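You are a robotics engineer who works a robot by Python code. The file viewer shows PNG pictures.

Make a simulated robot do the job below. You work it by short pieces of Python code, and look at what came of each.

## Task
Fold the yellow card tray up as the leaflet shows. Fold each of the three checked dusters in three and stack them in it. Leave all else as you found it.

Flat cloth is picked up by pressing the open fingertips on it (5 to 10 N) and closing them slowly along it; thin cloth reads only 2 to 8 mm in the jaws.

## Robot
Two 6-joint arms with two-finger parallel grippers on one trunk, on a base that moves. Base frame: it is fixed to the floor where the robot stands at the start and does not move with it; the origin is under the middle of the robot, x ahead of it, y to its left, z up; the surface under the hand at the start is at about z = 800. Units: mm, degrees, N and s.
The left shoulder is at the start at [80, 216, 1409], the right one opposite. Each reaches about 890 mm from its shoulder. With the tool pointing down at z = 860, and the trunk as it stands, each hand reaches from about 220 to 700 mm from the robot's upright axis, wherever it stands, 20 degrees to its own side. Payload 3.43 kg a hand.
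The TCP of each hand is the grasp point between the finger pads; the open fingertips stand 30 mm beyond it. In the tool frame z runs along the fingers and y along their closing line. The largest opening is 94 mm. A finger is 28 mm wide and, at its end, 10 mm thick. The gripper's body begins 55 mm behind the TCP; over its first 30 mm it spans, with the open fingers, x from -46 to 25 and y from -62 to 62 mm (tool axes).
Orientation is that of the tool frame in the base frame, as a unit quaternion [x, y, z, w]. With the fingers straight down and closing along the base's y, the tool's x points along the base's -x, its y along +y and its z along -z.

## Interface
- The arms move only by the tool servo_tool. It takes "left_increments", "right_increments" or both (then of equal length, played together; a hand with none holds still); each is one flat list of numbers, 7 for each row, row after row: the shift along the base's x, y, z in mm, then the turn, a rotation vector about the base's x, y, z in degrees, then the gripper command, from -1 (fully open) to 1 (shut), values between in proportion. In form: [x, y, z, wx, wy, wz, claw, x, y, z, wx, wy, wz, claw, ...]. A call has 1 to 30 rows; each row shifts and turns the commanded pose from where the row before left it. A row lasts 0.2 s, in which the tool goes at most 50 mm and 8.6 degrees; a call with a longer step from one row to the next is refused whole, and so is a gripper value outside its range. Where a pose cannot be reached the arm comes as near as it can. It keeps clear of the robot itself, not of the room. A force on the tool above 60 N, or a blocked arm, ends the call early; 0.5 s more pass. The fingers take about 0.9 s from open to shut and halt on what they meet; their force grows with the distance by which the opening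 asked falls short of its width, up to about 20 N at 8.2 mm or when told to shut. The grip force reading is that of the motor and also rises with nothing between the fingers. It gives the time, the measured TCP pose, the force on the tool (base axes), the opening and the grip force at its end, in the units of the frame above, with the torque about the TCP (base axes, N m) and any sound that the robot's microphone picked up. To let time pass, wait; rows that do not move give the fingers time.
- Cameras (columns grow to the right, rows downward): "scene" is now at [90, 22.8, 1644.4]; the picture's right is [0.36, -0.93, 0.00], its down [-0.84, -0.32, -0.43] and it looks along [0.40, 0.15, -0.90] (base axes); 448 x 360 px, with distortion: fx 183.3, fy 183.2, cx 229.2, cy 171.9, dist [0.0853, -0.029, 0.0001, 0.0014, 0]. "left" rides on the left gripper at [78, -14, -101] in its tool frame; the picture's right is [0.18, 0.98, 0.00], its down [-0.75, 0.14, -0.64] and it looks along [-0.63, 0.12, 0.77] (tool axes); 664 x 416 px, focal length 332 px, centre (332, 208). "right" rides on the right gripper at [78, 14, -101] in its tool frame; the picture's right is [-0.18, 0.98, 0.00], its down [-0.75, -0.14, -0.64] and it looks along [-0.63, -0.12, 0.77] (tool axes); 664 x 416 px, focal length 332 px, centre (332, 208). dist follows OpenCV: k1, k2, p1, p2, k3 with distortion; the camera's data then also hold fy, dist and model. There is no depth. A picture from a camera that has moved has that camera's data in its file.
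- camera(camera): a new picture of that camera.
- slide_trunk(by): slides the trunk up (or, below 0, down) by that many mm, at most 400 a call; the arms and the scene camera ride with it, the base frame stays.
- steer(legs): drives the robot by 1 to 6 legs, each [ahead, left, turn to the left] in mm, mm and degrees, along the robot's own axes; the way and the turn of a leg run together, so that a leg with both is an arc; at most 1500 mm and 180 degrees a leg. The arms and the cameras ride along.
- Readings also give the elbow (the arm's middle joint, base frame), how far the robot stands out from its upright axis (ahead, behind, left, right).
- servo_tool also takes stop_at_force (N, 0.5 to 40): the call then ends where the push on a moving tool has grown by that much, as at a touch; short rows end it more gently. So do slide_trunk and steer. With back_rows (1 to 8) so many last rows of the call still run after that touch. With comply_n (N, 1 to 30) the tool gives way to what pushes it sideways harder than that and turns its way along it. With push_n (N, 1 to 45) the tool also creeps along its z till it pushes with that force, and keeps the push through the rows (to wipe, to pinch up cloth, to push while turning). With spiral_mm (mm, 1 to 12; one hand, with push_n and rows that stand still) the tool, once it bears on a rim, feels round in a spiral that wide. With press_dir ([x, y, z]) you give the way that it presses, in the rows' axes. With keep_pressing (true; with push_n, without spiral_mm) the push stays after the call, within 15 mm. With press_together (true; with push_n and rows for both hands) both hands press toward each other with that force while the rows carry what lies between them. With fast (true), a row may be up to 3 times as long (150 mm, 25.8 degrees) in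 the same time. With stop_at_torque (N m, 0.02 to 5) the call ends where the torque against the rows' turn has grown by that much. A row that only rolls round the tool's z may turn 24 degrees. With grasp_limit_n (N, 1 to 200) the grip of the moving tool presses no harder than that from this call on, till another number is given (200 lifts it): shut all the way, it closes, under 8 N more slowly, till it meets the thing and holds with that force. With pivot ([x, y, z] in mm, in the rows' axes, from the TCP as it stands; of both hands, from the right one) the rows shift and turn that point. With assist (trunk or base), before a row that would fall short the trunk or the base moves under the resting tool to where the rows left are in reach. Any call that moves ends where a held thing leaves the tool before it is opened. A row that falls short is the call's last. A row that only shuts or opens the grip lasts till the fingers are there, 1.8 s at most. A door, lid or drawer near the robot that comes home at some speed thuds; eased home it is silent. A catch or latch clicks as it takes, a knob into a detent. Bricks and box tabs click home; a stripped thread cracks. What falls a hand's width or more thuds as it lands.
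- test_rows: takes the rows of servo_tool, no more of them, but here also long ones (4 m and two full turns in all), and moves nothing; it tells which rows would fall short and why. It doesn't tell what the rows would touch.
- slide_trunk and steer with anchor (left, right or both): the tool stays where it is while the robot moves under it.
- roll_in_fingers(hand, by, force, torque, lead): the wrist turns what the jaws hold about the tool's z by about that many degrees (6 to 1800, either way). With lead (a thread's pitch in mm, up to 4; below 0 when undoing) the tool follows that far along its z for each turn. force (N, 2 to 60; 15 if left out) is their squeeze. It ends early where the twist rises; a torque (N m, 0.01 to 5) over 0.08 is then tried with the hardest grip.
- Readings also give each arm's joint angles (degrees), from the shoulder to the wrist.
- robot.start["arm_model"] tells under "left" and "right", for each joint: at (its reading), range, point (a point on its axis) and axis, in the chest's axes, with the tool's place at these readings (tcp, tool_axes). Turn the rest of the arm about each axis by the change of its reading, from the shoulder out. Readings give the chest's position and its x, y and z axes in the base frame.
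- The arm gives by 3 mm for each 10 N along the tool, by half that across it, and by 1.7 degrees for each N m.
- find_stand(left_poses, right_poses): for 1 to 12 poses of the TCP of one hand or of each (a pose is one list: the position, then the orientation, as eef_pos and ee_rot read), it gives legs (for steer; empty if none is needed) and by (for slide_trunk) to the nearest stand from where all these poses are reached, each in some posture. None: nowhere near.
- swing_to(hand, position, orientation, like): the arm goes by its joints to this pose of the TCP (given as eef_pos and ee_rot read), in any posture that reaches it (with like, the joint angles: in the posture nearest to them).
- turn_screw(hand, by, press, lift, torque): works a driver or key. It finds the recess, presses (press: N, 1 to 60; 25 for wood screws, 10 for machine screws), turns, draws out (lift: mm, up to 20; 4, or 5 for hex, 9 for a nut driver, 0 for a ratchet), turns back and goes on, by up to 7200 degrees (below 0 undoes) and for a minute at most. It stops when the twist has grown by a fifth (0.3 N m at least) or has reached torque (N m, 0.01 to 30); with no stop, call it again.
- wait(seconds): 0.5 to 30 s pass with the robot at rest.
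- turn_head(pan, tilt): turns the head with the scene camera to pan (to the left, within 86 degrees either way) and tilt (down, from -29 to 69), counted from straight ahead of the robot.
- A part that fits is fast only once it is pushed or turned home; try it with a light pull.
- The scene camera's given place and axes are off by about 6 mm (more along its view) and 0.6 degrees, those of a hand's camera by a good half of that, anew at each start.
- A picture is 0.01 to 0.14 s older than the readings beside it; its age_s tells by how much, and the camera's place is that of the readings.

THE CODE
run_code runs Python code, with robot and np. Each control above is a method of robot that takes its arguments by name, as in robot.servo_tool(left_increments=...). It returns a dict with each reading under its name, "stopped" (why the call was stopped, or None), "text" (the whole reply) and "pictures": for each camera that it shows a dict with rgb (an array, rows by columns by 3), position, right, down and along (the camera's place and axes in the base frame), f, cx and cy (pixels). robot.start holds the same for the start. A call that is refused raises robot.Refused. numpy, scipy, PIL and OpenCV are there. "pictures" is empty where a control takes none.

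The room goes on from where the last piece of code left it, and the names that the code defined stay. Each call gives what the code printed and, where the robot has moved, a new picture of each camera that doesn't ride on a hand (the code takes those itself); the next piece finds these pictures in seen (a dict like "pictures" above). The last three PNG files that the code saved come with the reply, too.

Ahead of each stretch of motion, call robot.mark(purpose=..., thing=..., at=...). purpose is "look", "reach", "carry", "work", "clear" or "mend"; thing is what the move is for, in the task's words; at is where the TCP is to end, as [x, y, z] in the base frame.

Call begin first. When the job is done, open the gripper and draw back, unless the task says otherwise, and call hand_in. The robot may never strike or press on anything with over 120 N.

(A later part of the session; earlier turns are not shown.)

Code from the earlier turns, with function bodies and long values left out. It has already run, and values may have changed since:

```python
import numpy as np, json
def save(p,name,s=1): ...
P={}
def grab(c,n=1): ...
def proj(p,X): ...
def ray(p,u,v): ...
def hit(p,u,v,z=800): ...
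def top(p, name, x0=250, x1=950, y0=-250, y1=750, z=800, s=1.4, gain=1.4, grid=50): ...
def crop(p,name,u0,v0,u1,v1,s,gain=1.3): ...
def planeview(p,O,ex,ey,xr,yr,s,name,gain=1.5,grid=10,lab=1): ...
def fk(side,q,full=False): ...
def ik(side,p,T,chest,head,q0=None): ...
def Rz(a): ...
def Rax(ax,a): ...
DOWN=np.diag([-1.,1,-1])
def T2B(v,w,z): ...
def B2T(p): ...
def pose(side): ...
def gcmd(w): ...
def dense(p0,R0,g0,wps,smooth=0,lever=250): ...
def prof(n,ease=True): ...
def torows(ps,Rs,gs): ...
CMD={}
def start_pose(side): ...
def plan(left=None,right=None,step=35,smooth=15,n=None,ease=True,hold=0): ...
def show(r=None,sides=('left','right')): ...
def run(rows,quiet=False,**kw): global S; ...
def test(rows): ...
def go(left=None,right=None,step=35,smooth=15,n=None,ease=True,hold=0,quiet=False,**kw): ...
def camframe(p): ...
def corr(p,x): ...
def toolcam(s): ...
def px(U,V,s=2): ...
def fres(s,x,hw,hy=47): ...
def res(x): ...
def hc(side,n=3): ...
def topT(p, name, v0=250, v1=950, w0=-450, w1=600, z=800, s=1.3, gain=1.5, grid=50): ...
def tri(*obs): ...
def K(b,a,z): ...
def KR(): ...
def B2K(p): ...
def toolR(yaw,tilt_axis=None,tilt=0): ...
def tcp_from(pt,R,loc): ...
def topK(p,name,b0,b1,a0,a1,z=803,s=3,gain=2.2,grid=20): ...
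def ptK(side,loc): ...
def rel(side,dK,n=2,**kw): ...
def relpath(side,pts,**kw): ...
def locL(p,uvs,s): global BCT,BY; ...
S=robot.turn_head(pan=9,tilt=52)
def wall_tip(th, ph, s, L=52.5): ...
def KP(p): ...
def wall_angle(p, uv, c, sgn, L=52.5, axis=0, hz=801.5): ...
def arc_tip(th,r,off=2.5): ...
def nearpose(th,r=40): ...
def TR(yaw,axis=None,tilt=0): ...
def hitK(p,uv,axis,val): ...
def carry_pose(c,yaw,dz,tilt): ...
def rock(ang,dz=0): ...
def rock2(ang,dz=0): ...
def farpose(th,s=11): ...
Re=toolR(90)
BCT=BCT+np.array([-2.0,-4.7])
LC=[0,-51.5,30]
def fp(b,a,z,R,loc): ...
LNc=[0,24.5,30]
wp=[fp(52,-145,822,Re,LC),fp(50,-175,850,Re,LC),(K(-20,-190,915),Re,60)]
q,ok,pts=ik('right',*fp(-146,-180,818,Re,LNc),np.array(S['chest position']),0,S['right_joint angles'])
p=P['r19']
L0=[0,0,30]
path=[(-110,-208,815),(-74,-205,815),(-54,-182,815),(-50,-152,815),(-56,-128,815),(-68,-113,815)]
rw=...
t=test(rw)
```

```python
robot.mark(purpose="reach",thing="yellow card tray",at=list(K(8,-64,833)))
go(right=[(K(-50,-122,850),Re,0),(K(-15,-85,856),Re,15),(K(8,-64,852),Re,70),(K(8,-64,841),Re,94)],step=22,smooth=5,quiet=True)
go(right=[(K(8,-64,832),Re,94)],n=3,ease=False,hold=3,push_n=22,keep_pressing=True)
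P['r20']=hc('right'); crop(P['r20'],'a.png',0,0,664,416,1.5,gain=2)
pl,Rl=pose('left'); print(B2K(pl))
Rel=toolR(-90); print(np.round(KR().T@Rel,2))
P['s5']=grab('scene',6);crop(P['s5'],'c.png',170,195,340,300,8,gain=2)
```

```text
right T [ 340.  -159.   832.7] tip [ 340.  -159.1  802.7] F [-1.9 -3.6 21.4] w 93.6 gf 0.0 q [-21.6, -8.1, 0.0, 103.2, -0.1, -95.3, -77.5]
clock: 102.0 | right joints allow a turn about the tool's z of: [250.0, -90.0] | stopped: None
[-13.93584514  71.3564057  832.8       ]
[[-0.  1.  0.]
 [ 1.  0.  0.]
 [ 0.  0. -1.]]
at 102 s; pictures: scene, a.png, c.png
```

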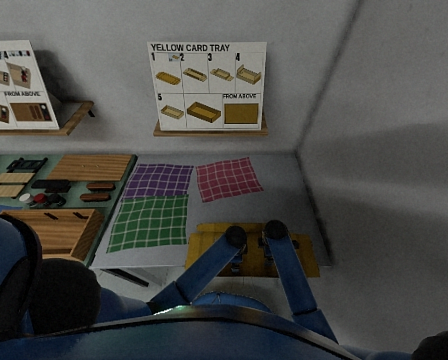

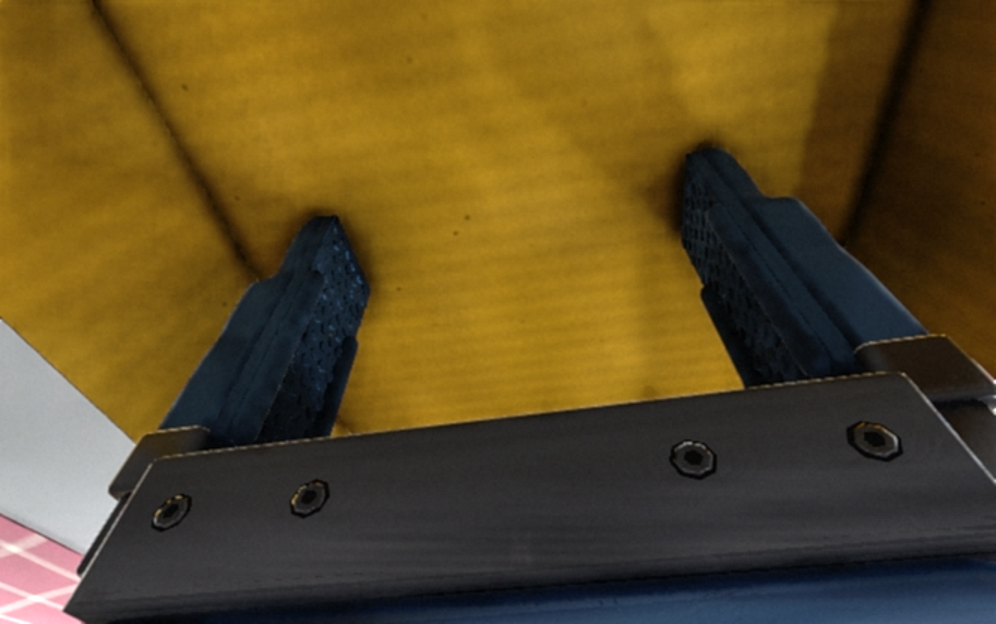

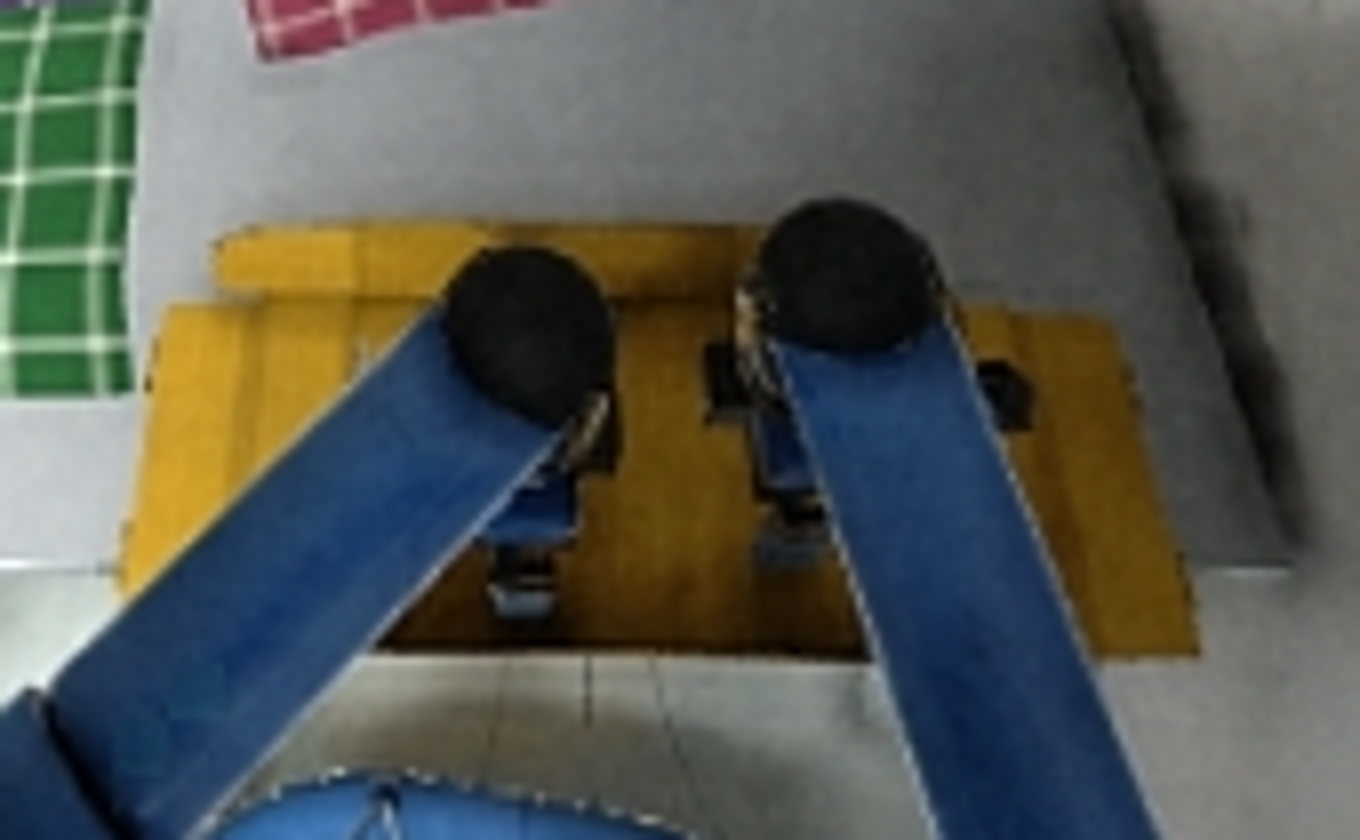

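```python
CMD['left']=(pl-[0,0,16.5],Rl)
robot.mark(purpose="reach",thing="yellow card tray, far left ear",at=list(fp(134,205,815,Rel,L0)[0]))
go(left=[(pl+[0,0,45],Rel,80),(K(30,150,905),Rel,40),(K(110,200,905),Rel,0)],step=32,smooth=12)
CMD.clear()
P['l14']=hc('left'); crop(P['l14'],'a.png',0,0,664,416,2,gain=1.6)
topK(P['l14'],'b.png',-110,150,120,300,s=5,gain=1.8,grid=10)
```

```text
left T [441.7 106.3 907. ] tip [441.5 106.5 877. ] F [ 0.4 -0.3  0.4] w 0.0 gf 15.8 q [-7.1, -0.8, 0.0, 109.2, -0.2, -108.8, -74.1]
clock: 105.0 | left joints allow a turn about the tool's z of: [90.0, -240.0] | stopped: None
at 105 s; pictures: scene, a.png, b.png
```

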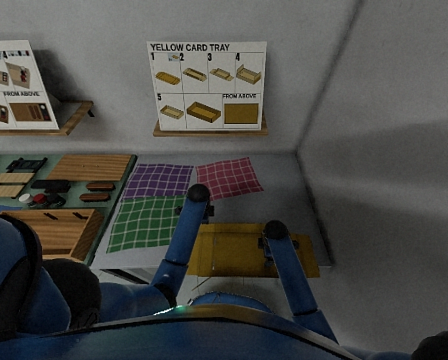

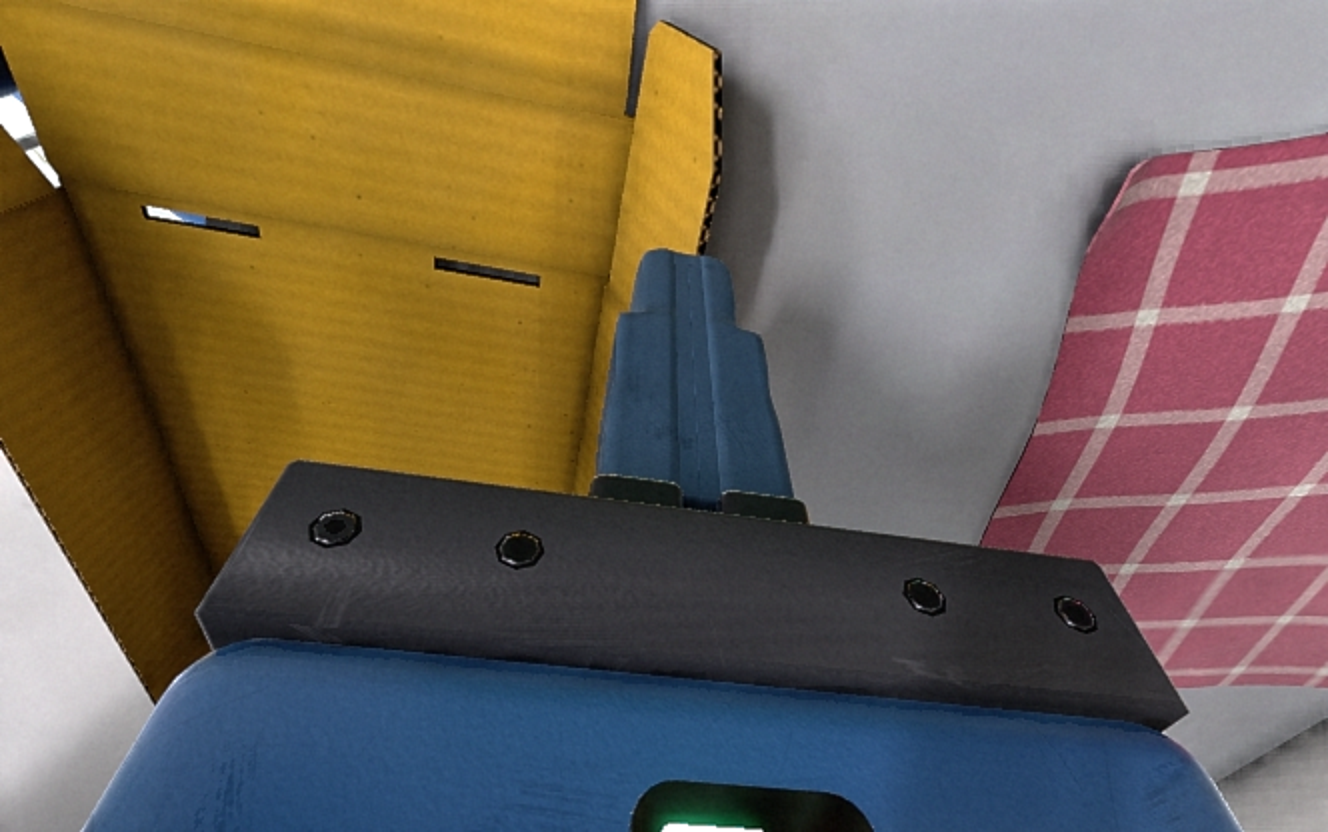

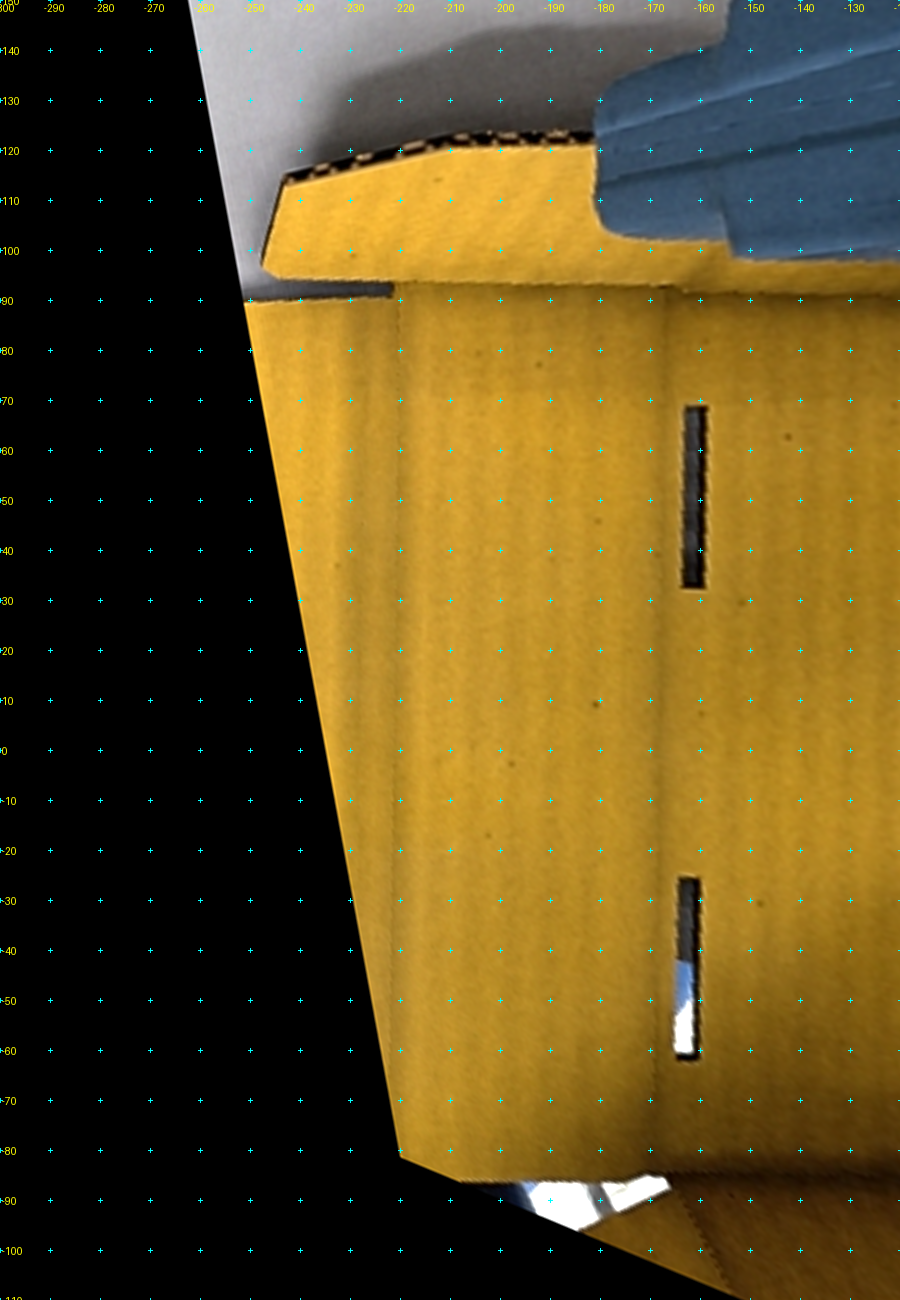

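```python
BCT=BCT+np.array([1.7,3.6]); BY=-0.7
Rel=toolR(-90)
path=[(132,206,860),(131,207,817),(98,213,815),(68,205,815),(52,184,815),(49,154,815),(56,131,815),(66,117,815)]
robot.mark(purpose="work",thing="yellow card tray, far left ear",at=list(fp(*path[-1],Rel,L0)[0]))
go(left=[fp(*x,Rel,L0) for x in path],step=19,smooth=4,hold=2)
P['l15']=hc('left'); crop(P['l15'],'a.png',0,0,664,416,1.5,gain=1.6)
Rel2=toolR(-55)
robot.mark(purpose="reach",thing="yellow card tray, near left ear",at=list(fp(-148,183,815,Rel2,L0)[0]))
go(left=[fp(49,148,822,Rel,L0),fp(46,178,850,Rel,L0),fp(-30,195,885,Rel,L0),fp(-100,188,885,Rel,L0)],step=26,smooth=6)
P['l16']=hc('left'); crop(P['l16'],'b.png',0,0,664,416,2,gain=1.6)
```

```text
left T [401.1  25.7 844.4] tip [401.1  25.6 814.4] F [-0.9 -0.4  0.3] w 0.0 gf 16.0 q [-22.1, -2.9, 0.0, 100.1, 0.1, -97.2, -59.4]
clock: 108.5 | left joints allow a turn about the tool's z of: [110.0, -230.0] | stopped: None
left T [235.8  98.2 914.7] tip [235.9  98.2 884.7] F [-1.  -0.3  0.5] w 0.0 gf 16.0 q [-30.4, -31.3, 0.0, 134.9, 0.0, -103.5, -51.1]
clock: 111.2 | left joints allow a turn about the tool's z of: [120.0, -220.0] | stopped: None
at 111 s; pictures: scene, a.png, b.png
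```

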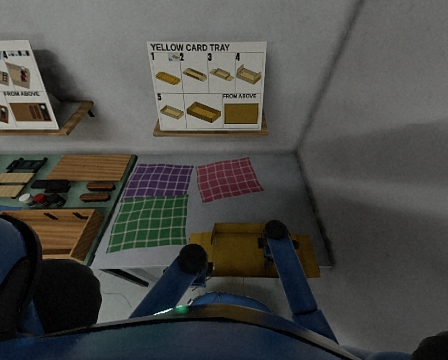

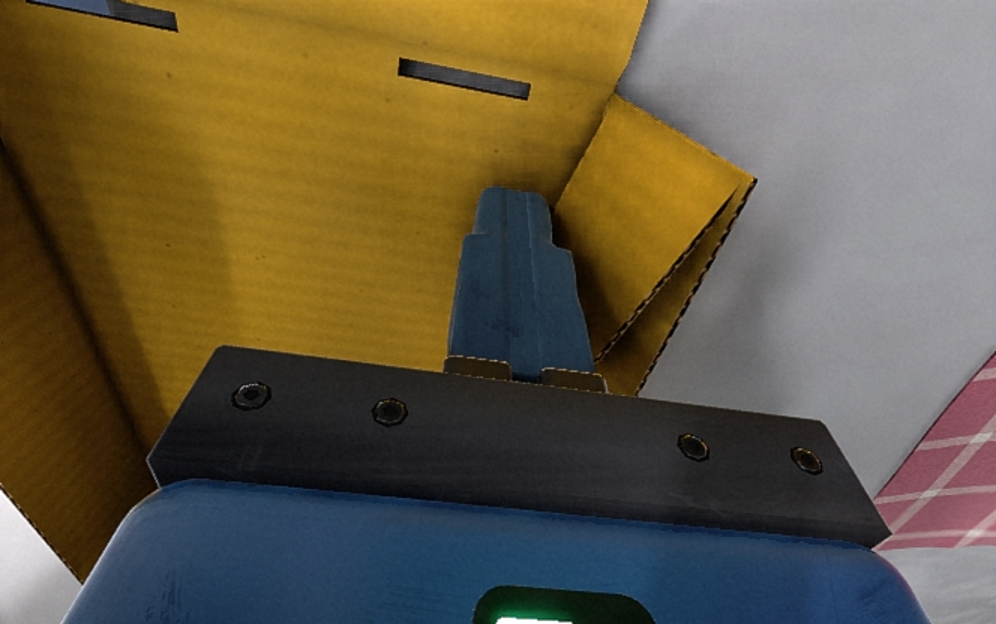

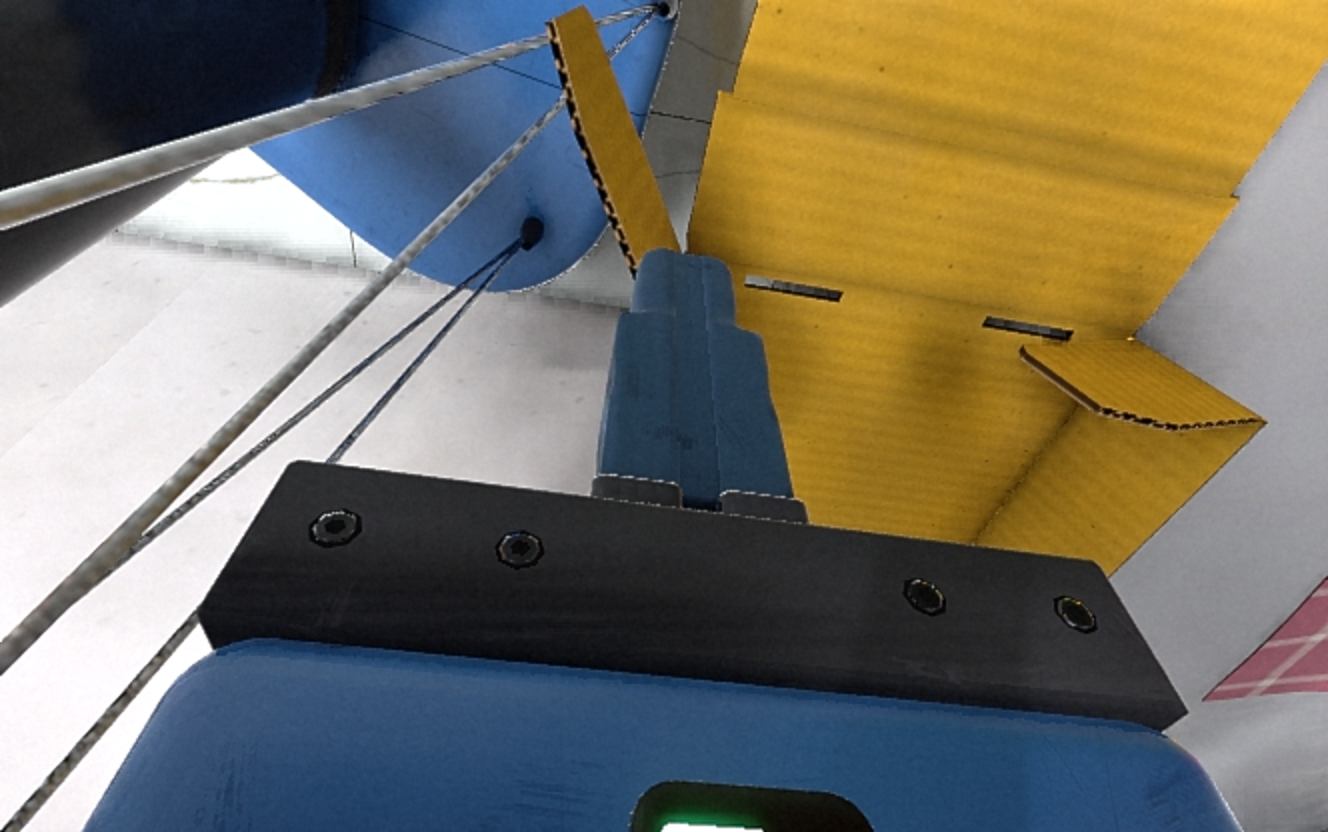

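```python
p=P['l16']
for uv,z in [((550,22),836),((578,130),844),((637,275),849),((1262,421),851),((1172,428),864)]: print(hitK(p,px(*uv),2,z))
path=[(-110,210,815),(-74,207,815),(-54,184,815),(-50,154,815),(-56,131,815),(-68,116,815)]
rw=plan(left=[fp(-143,183,872,Rel,L0),fp(-146,183,818,Rel,L0)]+[fp(*x,Rel,L0) for x in path],step=19,smooth=5,hold=2); t=test(rw)
if 'every row' in t['text']:
    robot.mark(purpose="work",thing="yellow card tray, near left ear",at=list(fp(*path[-1],Rel,L0)[0]))
    run(rw); print(ptK('left',L0))
    P['l17']=hc('left'); crop(P['l17'],'a.png',0,0,664,416,1.5,gain=1.6)
```

```text
[-139.3  233.3  836. ]
[-129.6  212.   844. ]
[-108.5  176.7  849. ]
[107.3 162.5 851. ]
[ 64.5 162.9 864. ]
19 rows: every row is in reach
left T [267.3  25.5 845. ] tip [267.2  25.4 815. ] F [-0.2  0.3  1. ] w 0.0 gf 15.9 q [-39.1, -19.2, 0.0, 115.0, 0.3, -95.9, -42.8]
clock: 115.1 | left joints allow a turn about the tool's z of: [130.0, -210.0] | stopped: None
[-67.93043496 115.70374485 815.00023991]
at 115 s; pictures: scene, a.png
```

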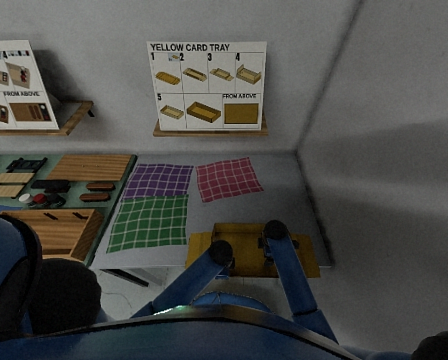

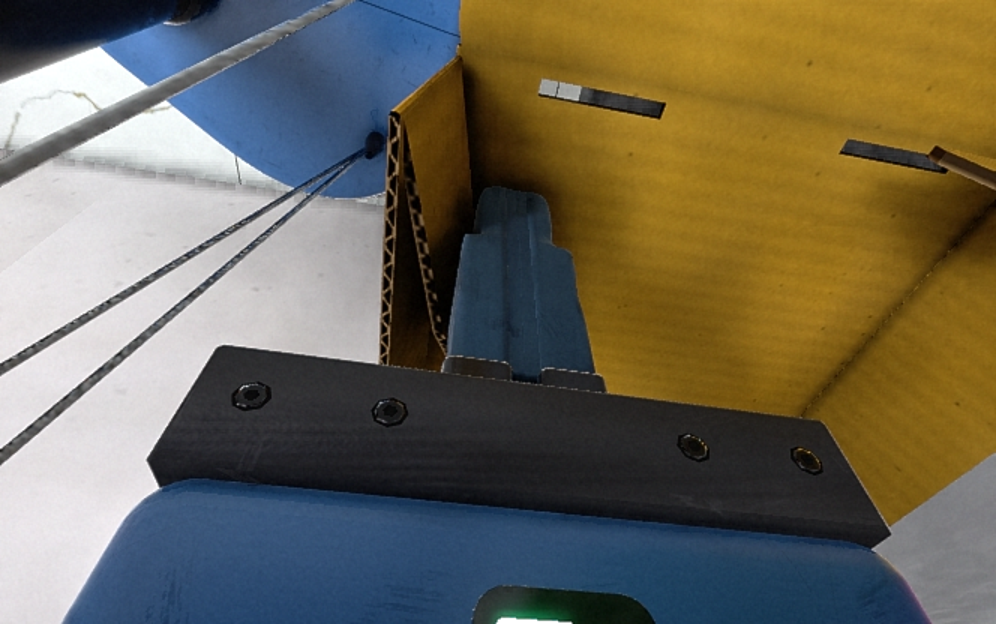

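```python
def Rend(ph,sg=1): return toolR(0,[1,0,0],-sg*ph)
print(np.round(KR().T@Rend(30),2))
BK=[0,-9.5,30]  # back corner of the inner finger, jaws shut
wp=[fp(-50,148,822,Rel,L0),fp(-48,182,850,toolR(-75),L0),fp(-60,250,850,toolR(-35,[1,0,0],-18),L0),fp(-79,290,825,Rend(30),BK)]
rw=plan(left=wp,step=33,smooth=6); t=test(rw)
if 'every row' in t['text']:
    robot.mark(purpose="reach",thing="yellow card tray, left end wall",at=list(fp(-79,272,788,Rend(30),BK)[0]))
    run(rw); print(ptK('left',BK))
    P['l18']=hc('left'); crop(P['l18'],'a.png',0,0,664,416,2,gain=1.6)
    topK(P['l18'],'b.png',-120,120,130,330,s=4.5,gain=1.7,grid=10)
```

```text
[[-1.    0.   -0.  ]
 [-0.    0.87 -0.5 ]
 [ 0.   -0.5  -0.87]]
16 rows: left hand would fall short: row 10, 11, 12, 13, 14, 15, 16 (row 10: the arm would meet the robot's body; short by 3.0 mm and 2.0 degrees; no clear posture reaches the last pose from here; it does with the base -71.0 mm ahead and 71.0 to the left; it does with the tool turned by [18.0, 21.0, -11.0] degrees about the base axes; with assist the robot looks for a place from which the rows are in reach)
at 115 s; pictures: scene
```

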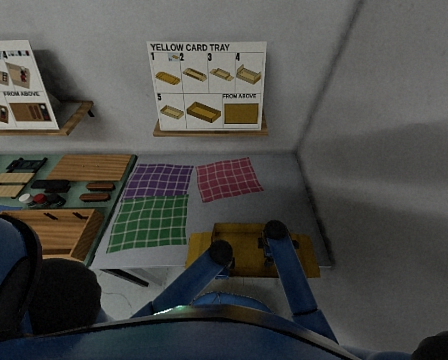

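```python
def Rend(ph,lean=0,sg=1,yaw=0): return KR()@Rax([0,1,0],lean)@Rax([1,0,0],-sg*ph)@Rz(yaw)@DOWN
def bodylow(p,R): return min((p+R@np.array([x,y,z]))[2] for x in(-46,25) for y in(-62,62) for z in(-55,-85))
for ph,lean in [(30,15),(25,12),(25,18),(22,10),(28,22)]:
    R=Rend(ph,lean)
    wp=[fp(-50,148,822,Rel,L0),fp(-48,182,850,toolR(-75),L0),fp(-60,250,850,Rend(15,lean*.8,1,-35),L0),fp(-82,290,825,R,BK),fp(-83,272,788,R,BK),fp(-79,245,870,R,BK)]
    print(ph,lean,round(bodylow(*wp[4])),end=' '); test(plan(left=wp,step=33,smooth=3))
```

```text
30 15 813 21 rows: left hand would fall short: row 13, 14, 15, 16, 20, 21 (row 13: the arm would meet the robot's body; short by 6.0 mm and 3.0 degrees; no clear posture reaches the last pose from here; it does with the base 0.0 mm ahead and 100.0 to the left; it does with the tool turned by [26.0, -15.0, 5.0] degrees about the base axes; with assist the robot looks for a place from which the rows are in reach)
25 12 824 20 rows: left hand would fall short: row 12, 13, 14, 15 (row 12: the arm would meet the robot's body; short by 4.0 mm and 2.0 degrees; no clear posture reaches the last pose from here; it does with the base 71.0 mm ahead and 71.0 to the left; it does with the tool turned by [15.0, 2.0, -3.0] degrees about the base axes; with assist the robot looks for a place from which the rows are in reach)
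25 18 818 21 rows: left hand would fall short: row 14, 15, 16, 20, 21 (row 14: joint 5 at its end (1 is at the shoulder); short by 6.0 mm and 4.0 degrees; the last pose is in reach with the trunk moved by 50.0 mm; with assist the robot looks for a place from which the rows are in reach)
22 10 831 20 rows: left hand would fall short: row 12, 13, 14, 15 (row 12: the arm would meet the robot's body; short by 6.0 mm and 3.0 degrees; no clear posture reaches the last pose from here; it does with the base 71.0 mm ahead and 71.0 to the left; it does with the tool turned by [15.0, 2.0, -3.0] degrees about the base axes; with assist the robot looks for a place from which the rows are in reach)
28 22 809 21 rows: left hand would fall short: row 11, 12, 13, 14, 15, 20, 21 (row 11: joint 5 at its end (1 is at the shoulder); short by 9.0 mm and 6.0 degrees; no clear posture reaches the last pose from here; it does with the base 71.0 mm ahead and 71.0 to the left; it does with the tool turned by [13.0, -8.0, 1.0] degrees about the base axes; with assist the robot looks for a place from which the rows are in reach)
at 115 s; pictures: scene
```

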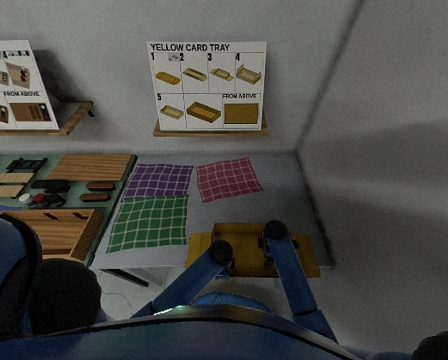

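```python
robot.mark(purpose="reach",thing="yellow card tray, left end wall",at=list(S['left_eef_pos']))
S=robot.steer(legs=[[-90,40,9]],anchor="both")
print(S['text'])
show()
P['l17']=hc('left'); crop(P['l17'],'a.png',0,0,664,416,1.5,gain=1.6)
P['r20']=hc('right'); crop(P['r20'],'b.png',0,0,664,416,1.5,gain=2)
```

```text
clock: 118.0
left_eef_pos: [259.8, 65.8, 845.6]
left_ee_rot: [0.658, 0.753, -0.001, 0.001]
left_wrist_force: [1.0, -1.1, 0.7]
left_torque: [-0.03, 0.11, 0.02]
left_grip_width: 0.0
left_gripper_force: 15.4
left_joint angles: [-40.8, 1.1, 0.0, 96.0, 0.1, -97.1, -50.4]
left_elbow: [-9.0, 234.0, 1048.0]
right_eef_pos: [361.6, -103.6, 832.7]
right_ee_rot: [0.761, -0.649, -0.001, -0.001]
right_wrist_force: [-4.0, 2.3, 21.5]
right_still pressing with: 22
right_torque: [0.01, 0.4, 0.0]
right_grip_width: 93.8
right_gripper_force: 0.1
right_joint angles: [-1.6, -1.0, 0.0, 95.9, 0.3, -95.0, -88.6]
right_elbow: [50.0, -163.0, 1046.0]
trunk travel left (down, up): [-741.0, 99.0]
robot x, y, heading: [-90.1, 33.4, 8.8]
stands out: [490.0, 390.0, 350.0, 340.0]
chest position: [-95.6, 33.4, 1409.2]
chest axes: [[0.9881, 0.1541, 0.0023], [-0.1541, 0.9881, -0.0014], [-0.0025, 0.001, 1.0]]
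head pan, tilt: [9.0, 52.0]
left T [266.9  24.3 845.6] tip [266.9  24.3 815.6] F [ 0.8 -1.2  0.7] w 0.0 gf 15.4 q [-40.8, 1.1, 0.0, 96.0, 0.1, -97.1, -50.4]
right T [ 340.9 -158.9  832.7] tip [ 340.9 -158.8  802.7] F [-3.6  2.9 21.5] w 93.8 gf 0.1 q [-1.6, -1.0, 0.0, 95.9, 0.3, -95.0, -88.6]
clock: 118.0 | stopped: None
at 118 s; pictures: scene, a.png, b.png
```

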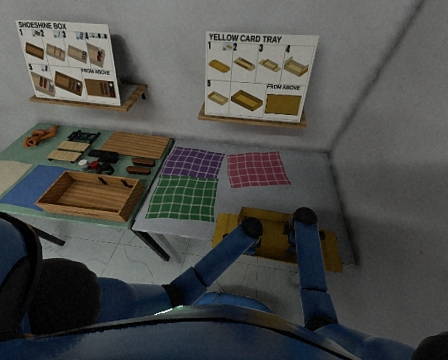

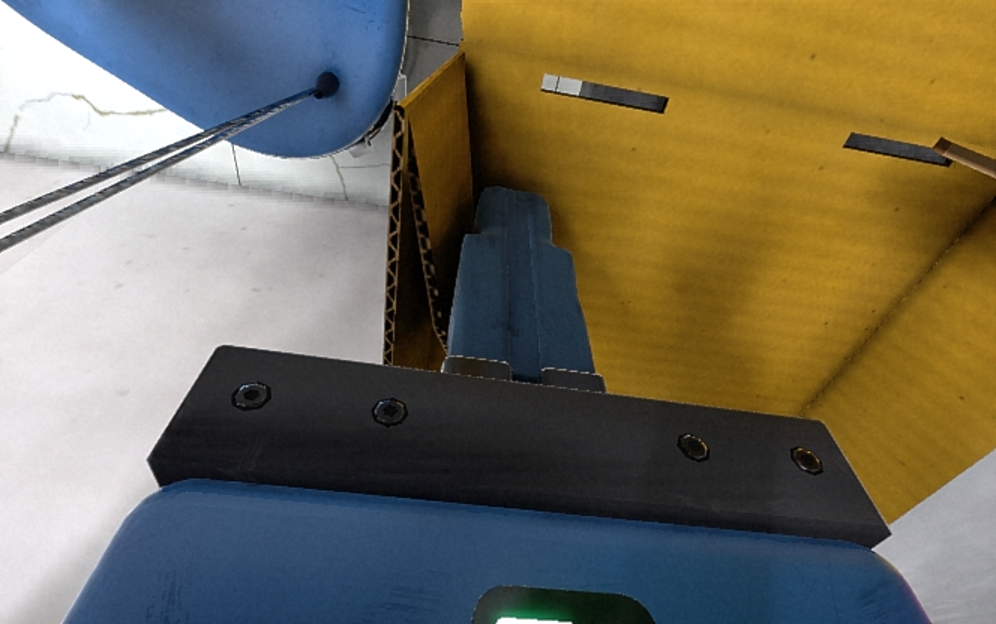

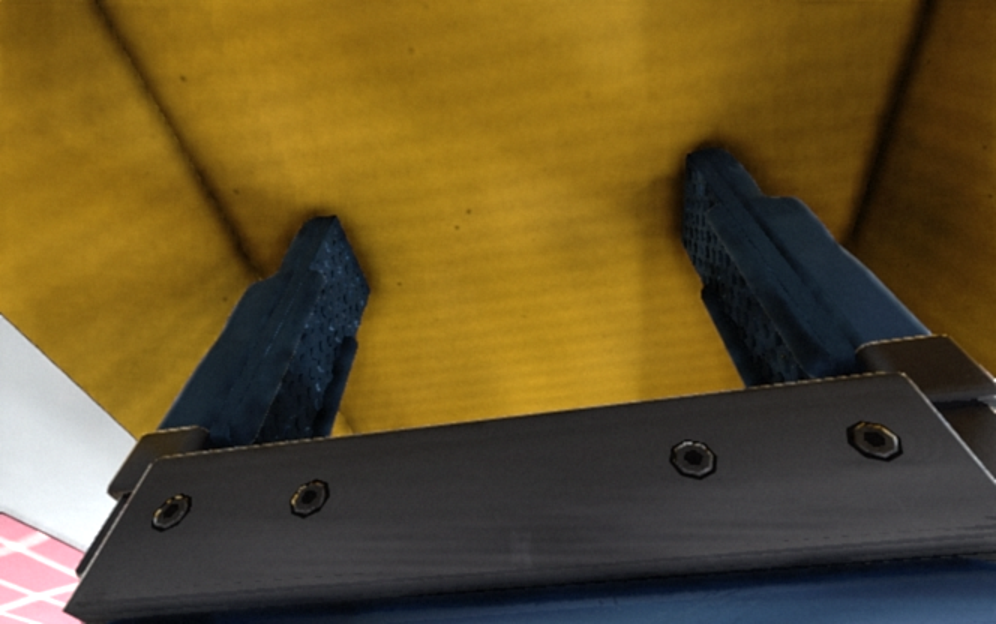

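```python
R=Rend(28)
wp=[fp(-50,148,822,Rel,L0),fp(-48,182,850,toolR(-75),L0),fp(-60,250,850,Rend(16,0,1,-35),L0),fp(-79,291,822,R,BK)]
t=test(plan(left=wp+[fp(-79,272,788,R,BK),fp(-79,245,870,R,BK),fp(0,166,898,R,BK)],step=34,smooth=3))
if 'every row' in t['text']:
    robot.mark(purpose="reach",thing="yellow card tray, left end wall",at=list(fp(-79,272,788,R,BK)[0]))
    go(left=wp,step=33,smooth=6); print(ptK('left',BK))
    P['l18']=hc('left'); crop(P['l18'],'a.png',0,0,664,416,2,gain=1.6)
    topK(P['l18'],'b.png',-120,120,130,330,s=4.5,gain=1.7,grid=10)
```

```text
23 rows: every row is in reach
left T [258.8 222.7 844.1] tip [258.6 208.6 817.6] F [ 0.4 -1.7  0.2] w 0.0 gf 15.3 q [12.0, -13.0, 0.0, 105.5, 27.5, -98.2, -10.0]
clock: 122.4 | left joints allow a turn about the tool's z of: [160.0, -180.0] | stopped: None
[-78.77703946 290.35852876 822.05572586]
at 122 s; pictures: scene, a.png, b.png
```

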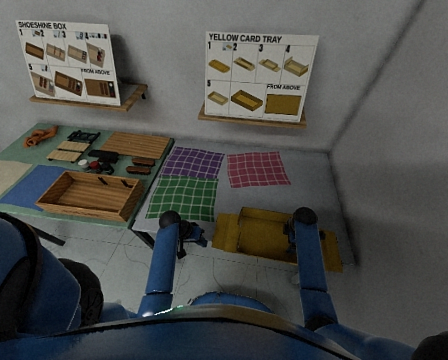

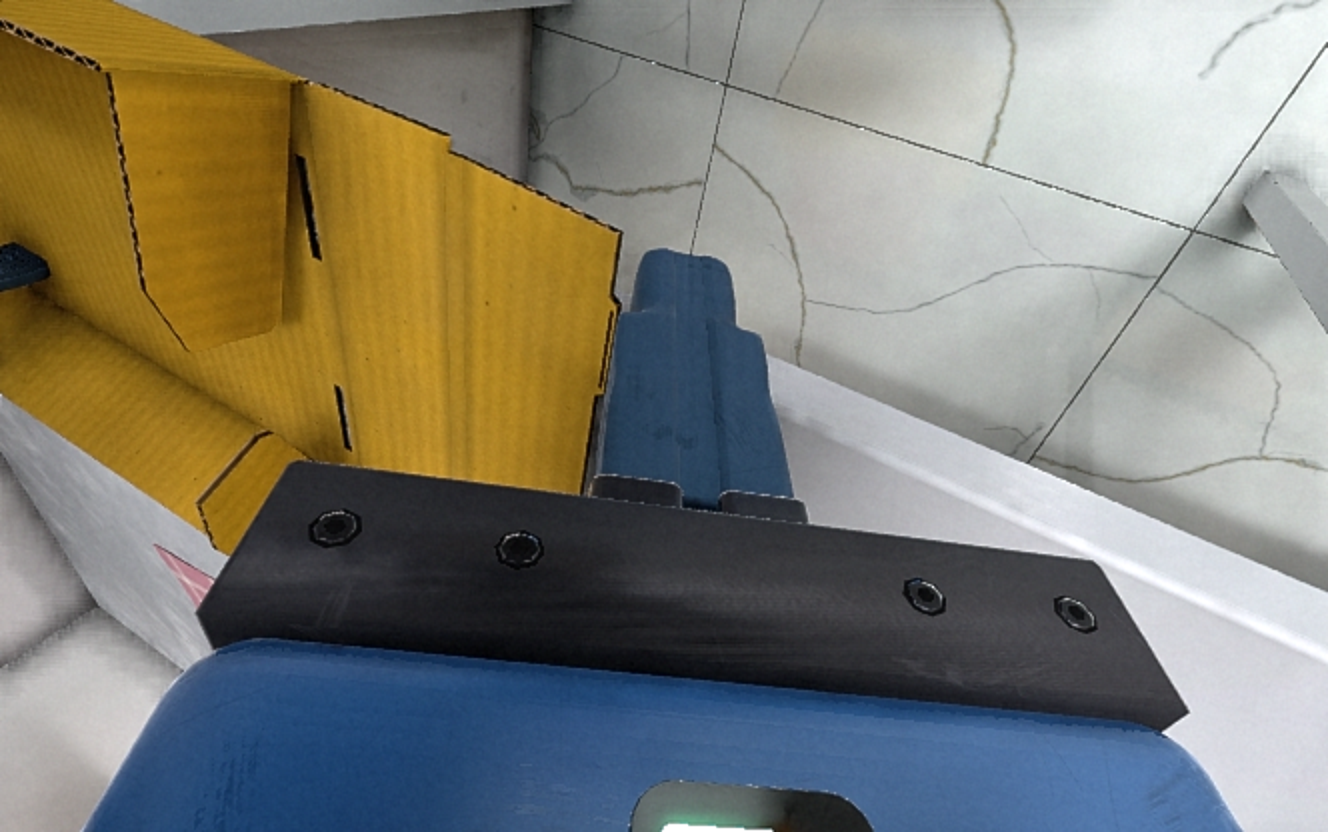

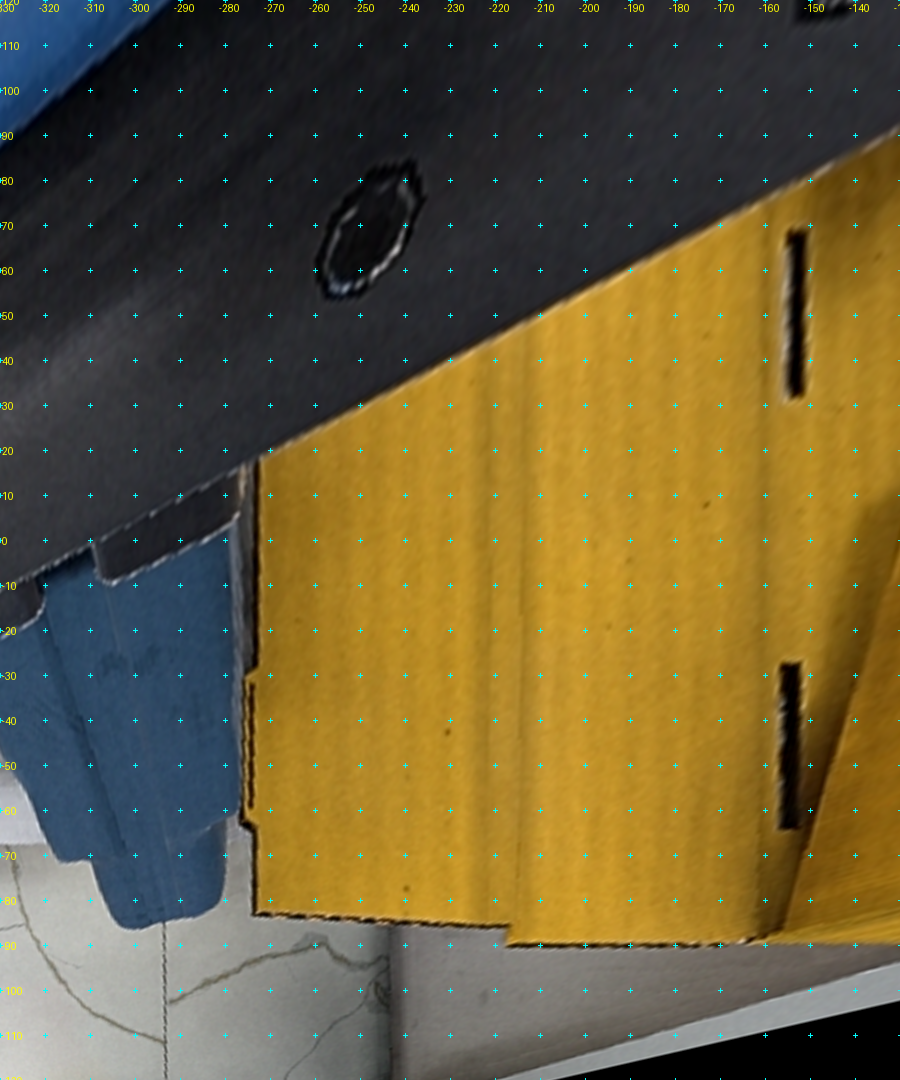

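```python
def triK(*obs):
    X,e=tri(*obs); return np.round(B2K(T2B(*X)),1),e
for u17,u18 in [((543,83),(300,156)),((667,105),(317,258)),((846,141),(338,386))]:
    print(triK((P['l17'],px(*u17,1.5)),(P['l18'],px(*u18))),hitK(P['l17'],px(*u17,1.5),2,803),hitK(P['l18'],px(*u18),2,803))
print(B2K(P['l18']['position']))
```

```text
(array([-65.6, 157.8, 805.2]), 0.06) [-65.3 157.2 803. ] [-64.2 154.8 803. ]
(array([-29.9, 158.1, 805.7]), 0.21) [-28.7 157.5 803. ] [-27.6 154.4 803. ]
(array([ 27. , 157.6, 805.9]), 0.56) [ 28.5 156.7 803. ] [ 31.6 153.6 803. ]
[-158.70246335  348.01418412  945.80061795]
at 122 s; pictures: none, as the robot has not moved
```

```python
AE=164.2; LFL=112
def lead(x,z,b,ph,w,sg=1,back=True):
    # x outward from the end crease; point = back corner (or pad edge) of the inner finger
    R=Rend(ph,0,sg); loc=[0,-sg*(w/2+(9.5 if back else 0)),30]
    return (tcp_from(K(b,sg*(AE+x),z),R,loc),R,w)
def flapA(sg=1,b0=-79,ph=28,w1=70,t1=85):
    wp=[lead(LFL+6,800,b0,ph,0,sg),lead(LFL-4,787,b0,ph,0,sg)]
    for th in list(range(0,t1,6))+[t1]:
        o,h=wall_tip(th,ph,16,LFL); t=np.radians(th); o+=1.5*np.sin(t); h-=1.5*np.cos(t)
        f=np.clip((th-(90-ph))/(t1-(90-ph)),0,1)
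        wp.append(lead(o,802+h,b0*(1-f),ph-3*f,w1*f,sg))
    return wp
wp=flapA()
rw=plan(left=wp,step=17,smooth=3,hold=2); t=test(rw)
if 'every row' in t['text']:
    robot.mark(purpose="work",thing="yellow card tray, left end wall",at=list(wp[-1][0]))
    run(rw); print(ptK('left',[0,-44.5,30])); show(sides=['right'])
    P['l19']=hc('left'); crop(P['l19'],'a.png',0,0,664,416,2,gain=1.6)
    P['s5']=grab('scene',6);crop(P['s5'],'c.png',190,180,360,285,8,gain=2)
```

```text
19 rows: every row is in reach
left T [336.2 136.6 906.3] tip [336.1 123.8 879.2] F [-1.8  0.6 -0.4] w 69.5 gf 0.0 q [-6.3, -1.1, 0.0, 105.8, 25.6, -100.9, 11.2]
clock: 126.3 | left joints allow a turn about the tool's z of: [180.0, -160.0] | stopped: None
[ -0.38900332 174.65305781 898.166564  ]
right T [ 341.4 -159.3  832.7] tip [ 341.4 -159.2  802.7] F [-2.7  2.3 21.5] w 93.8 gf 0.1 q [-1.6, -1.0, 0.0, 95.9, 0.2, -95.0, -88.5]
clock: 126.3 | left joints allow a turn about the tool's z of: [180.0, -160.0] | stopped: None
at 126 s; pictures: scene, a.png, c.png
```

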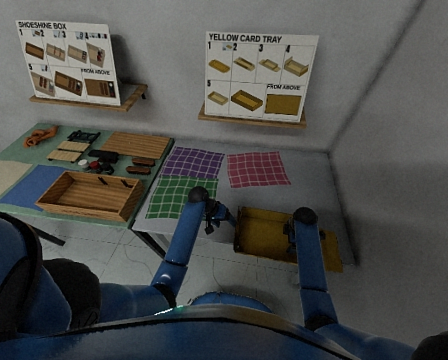

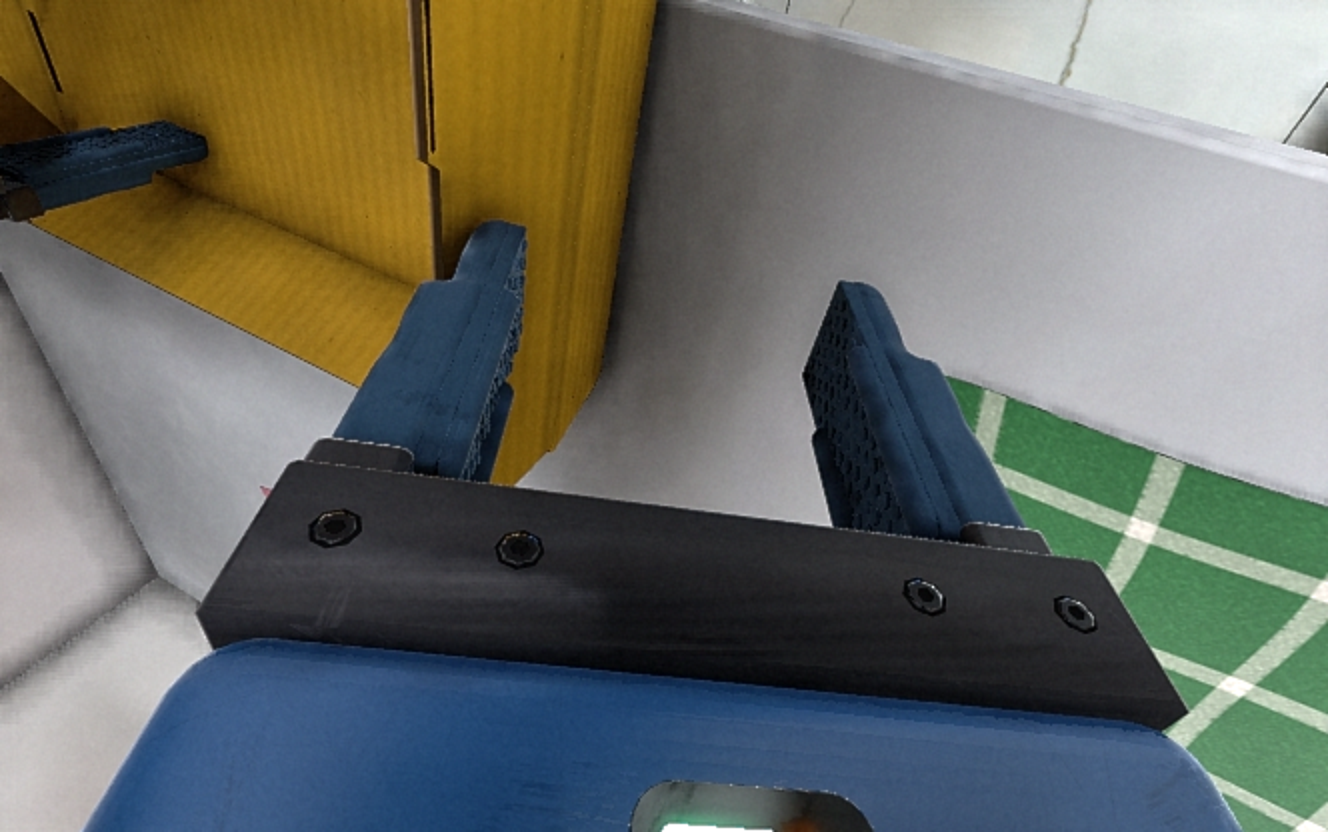

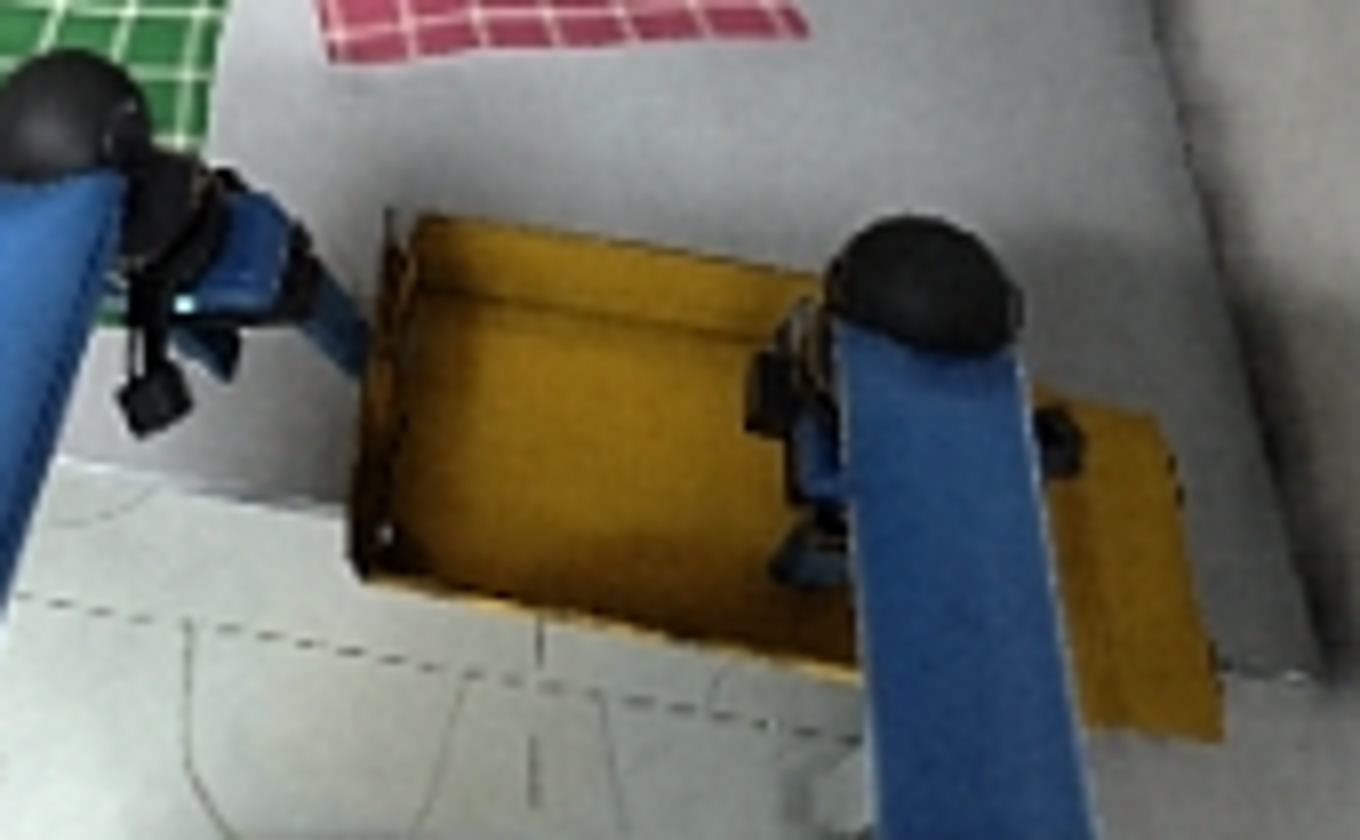

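```python
wp=[lead(1,898,0,24,70),lead(-10,896.5,0,23,70),lead(-19,893,0,22,70),lead(-28,886.5,0,21,70),lead(-35,879,0,19,70),lead(-41,869,0,18,70)]
robot.mark(purpose="work",thing="yellow card tray, left inner wall",at=list(lead(-10,825,0,0,11,back=False)[0]))
go(left=wp,step=10,smooth=2,hold=2); print(ptK('left',[0,-44.5,30])); show(sides=['right'])
P['l20']=hc('left'); crop(P['l20'],'a.png',0,0,664,416,2,gain=1.6)
P['s5']=grab('scene',6);crop(P['s5'],'c.png',190,180,360,285,8,gain=2)
```

```text
left T [336.6  82.7 886.3] tip [336.5  73.  857.9] F [-0.9 -1.   5.4] w 70.0 gf 0.5 q [-18.2, 1.4, 0.0, 101.0, 17.9, -96.3, 20.7]
clock: 128.6 | left joints allow a turn about the tool's z of: [190.0, -150.0] | stopped: None
[  0.91939486 122.0194601  872.14898392]
right T [ 341.4 -159.3  832.7] tip [ 341.4 -159.2  802.7] F [-2.4  2.8 21.2] w 93.8 gf 0.0 q [-1.6, -1.0, 0.0, 95.9, 0.3, -95.0, -88.5]
clock: 128.6 | left joints allow a turn about the tool's z of: [190.0, -150.0] | stopped: None
at 129 s; pictures: scene, a.png, c.png
```

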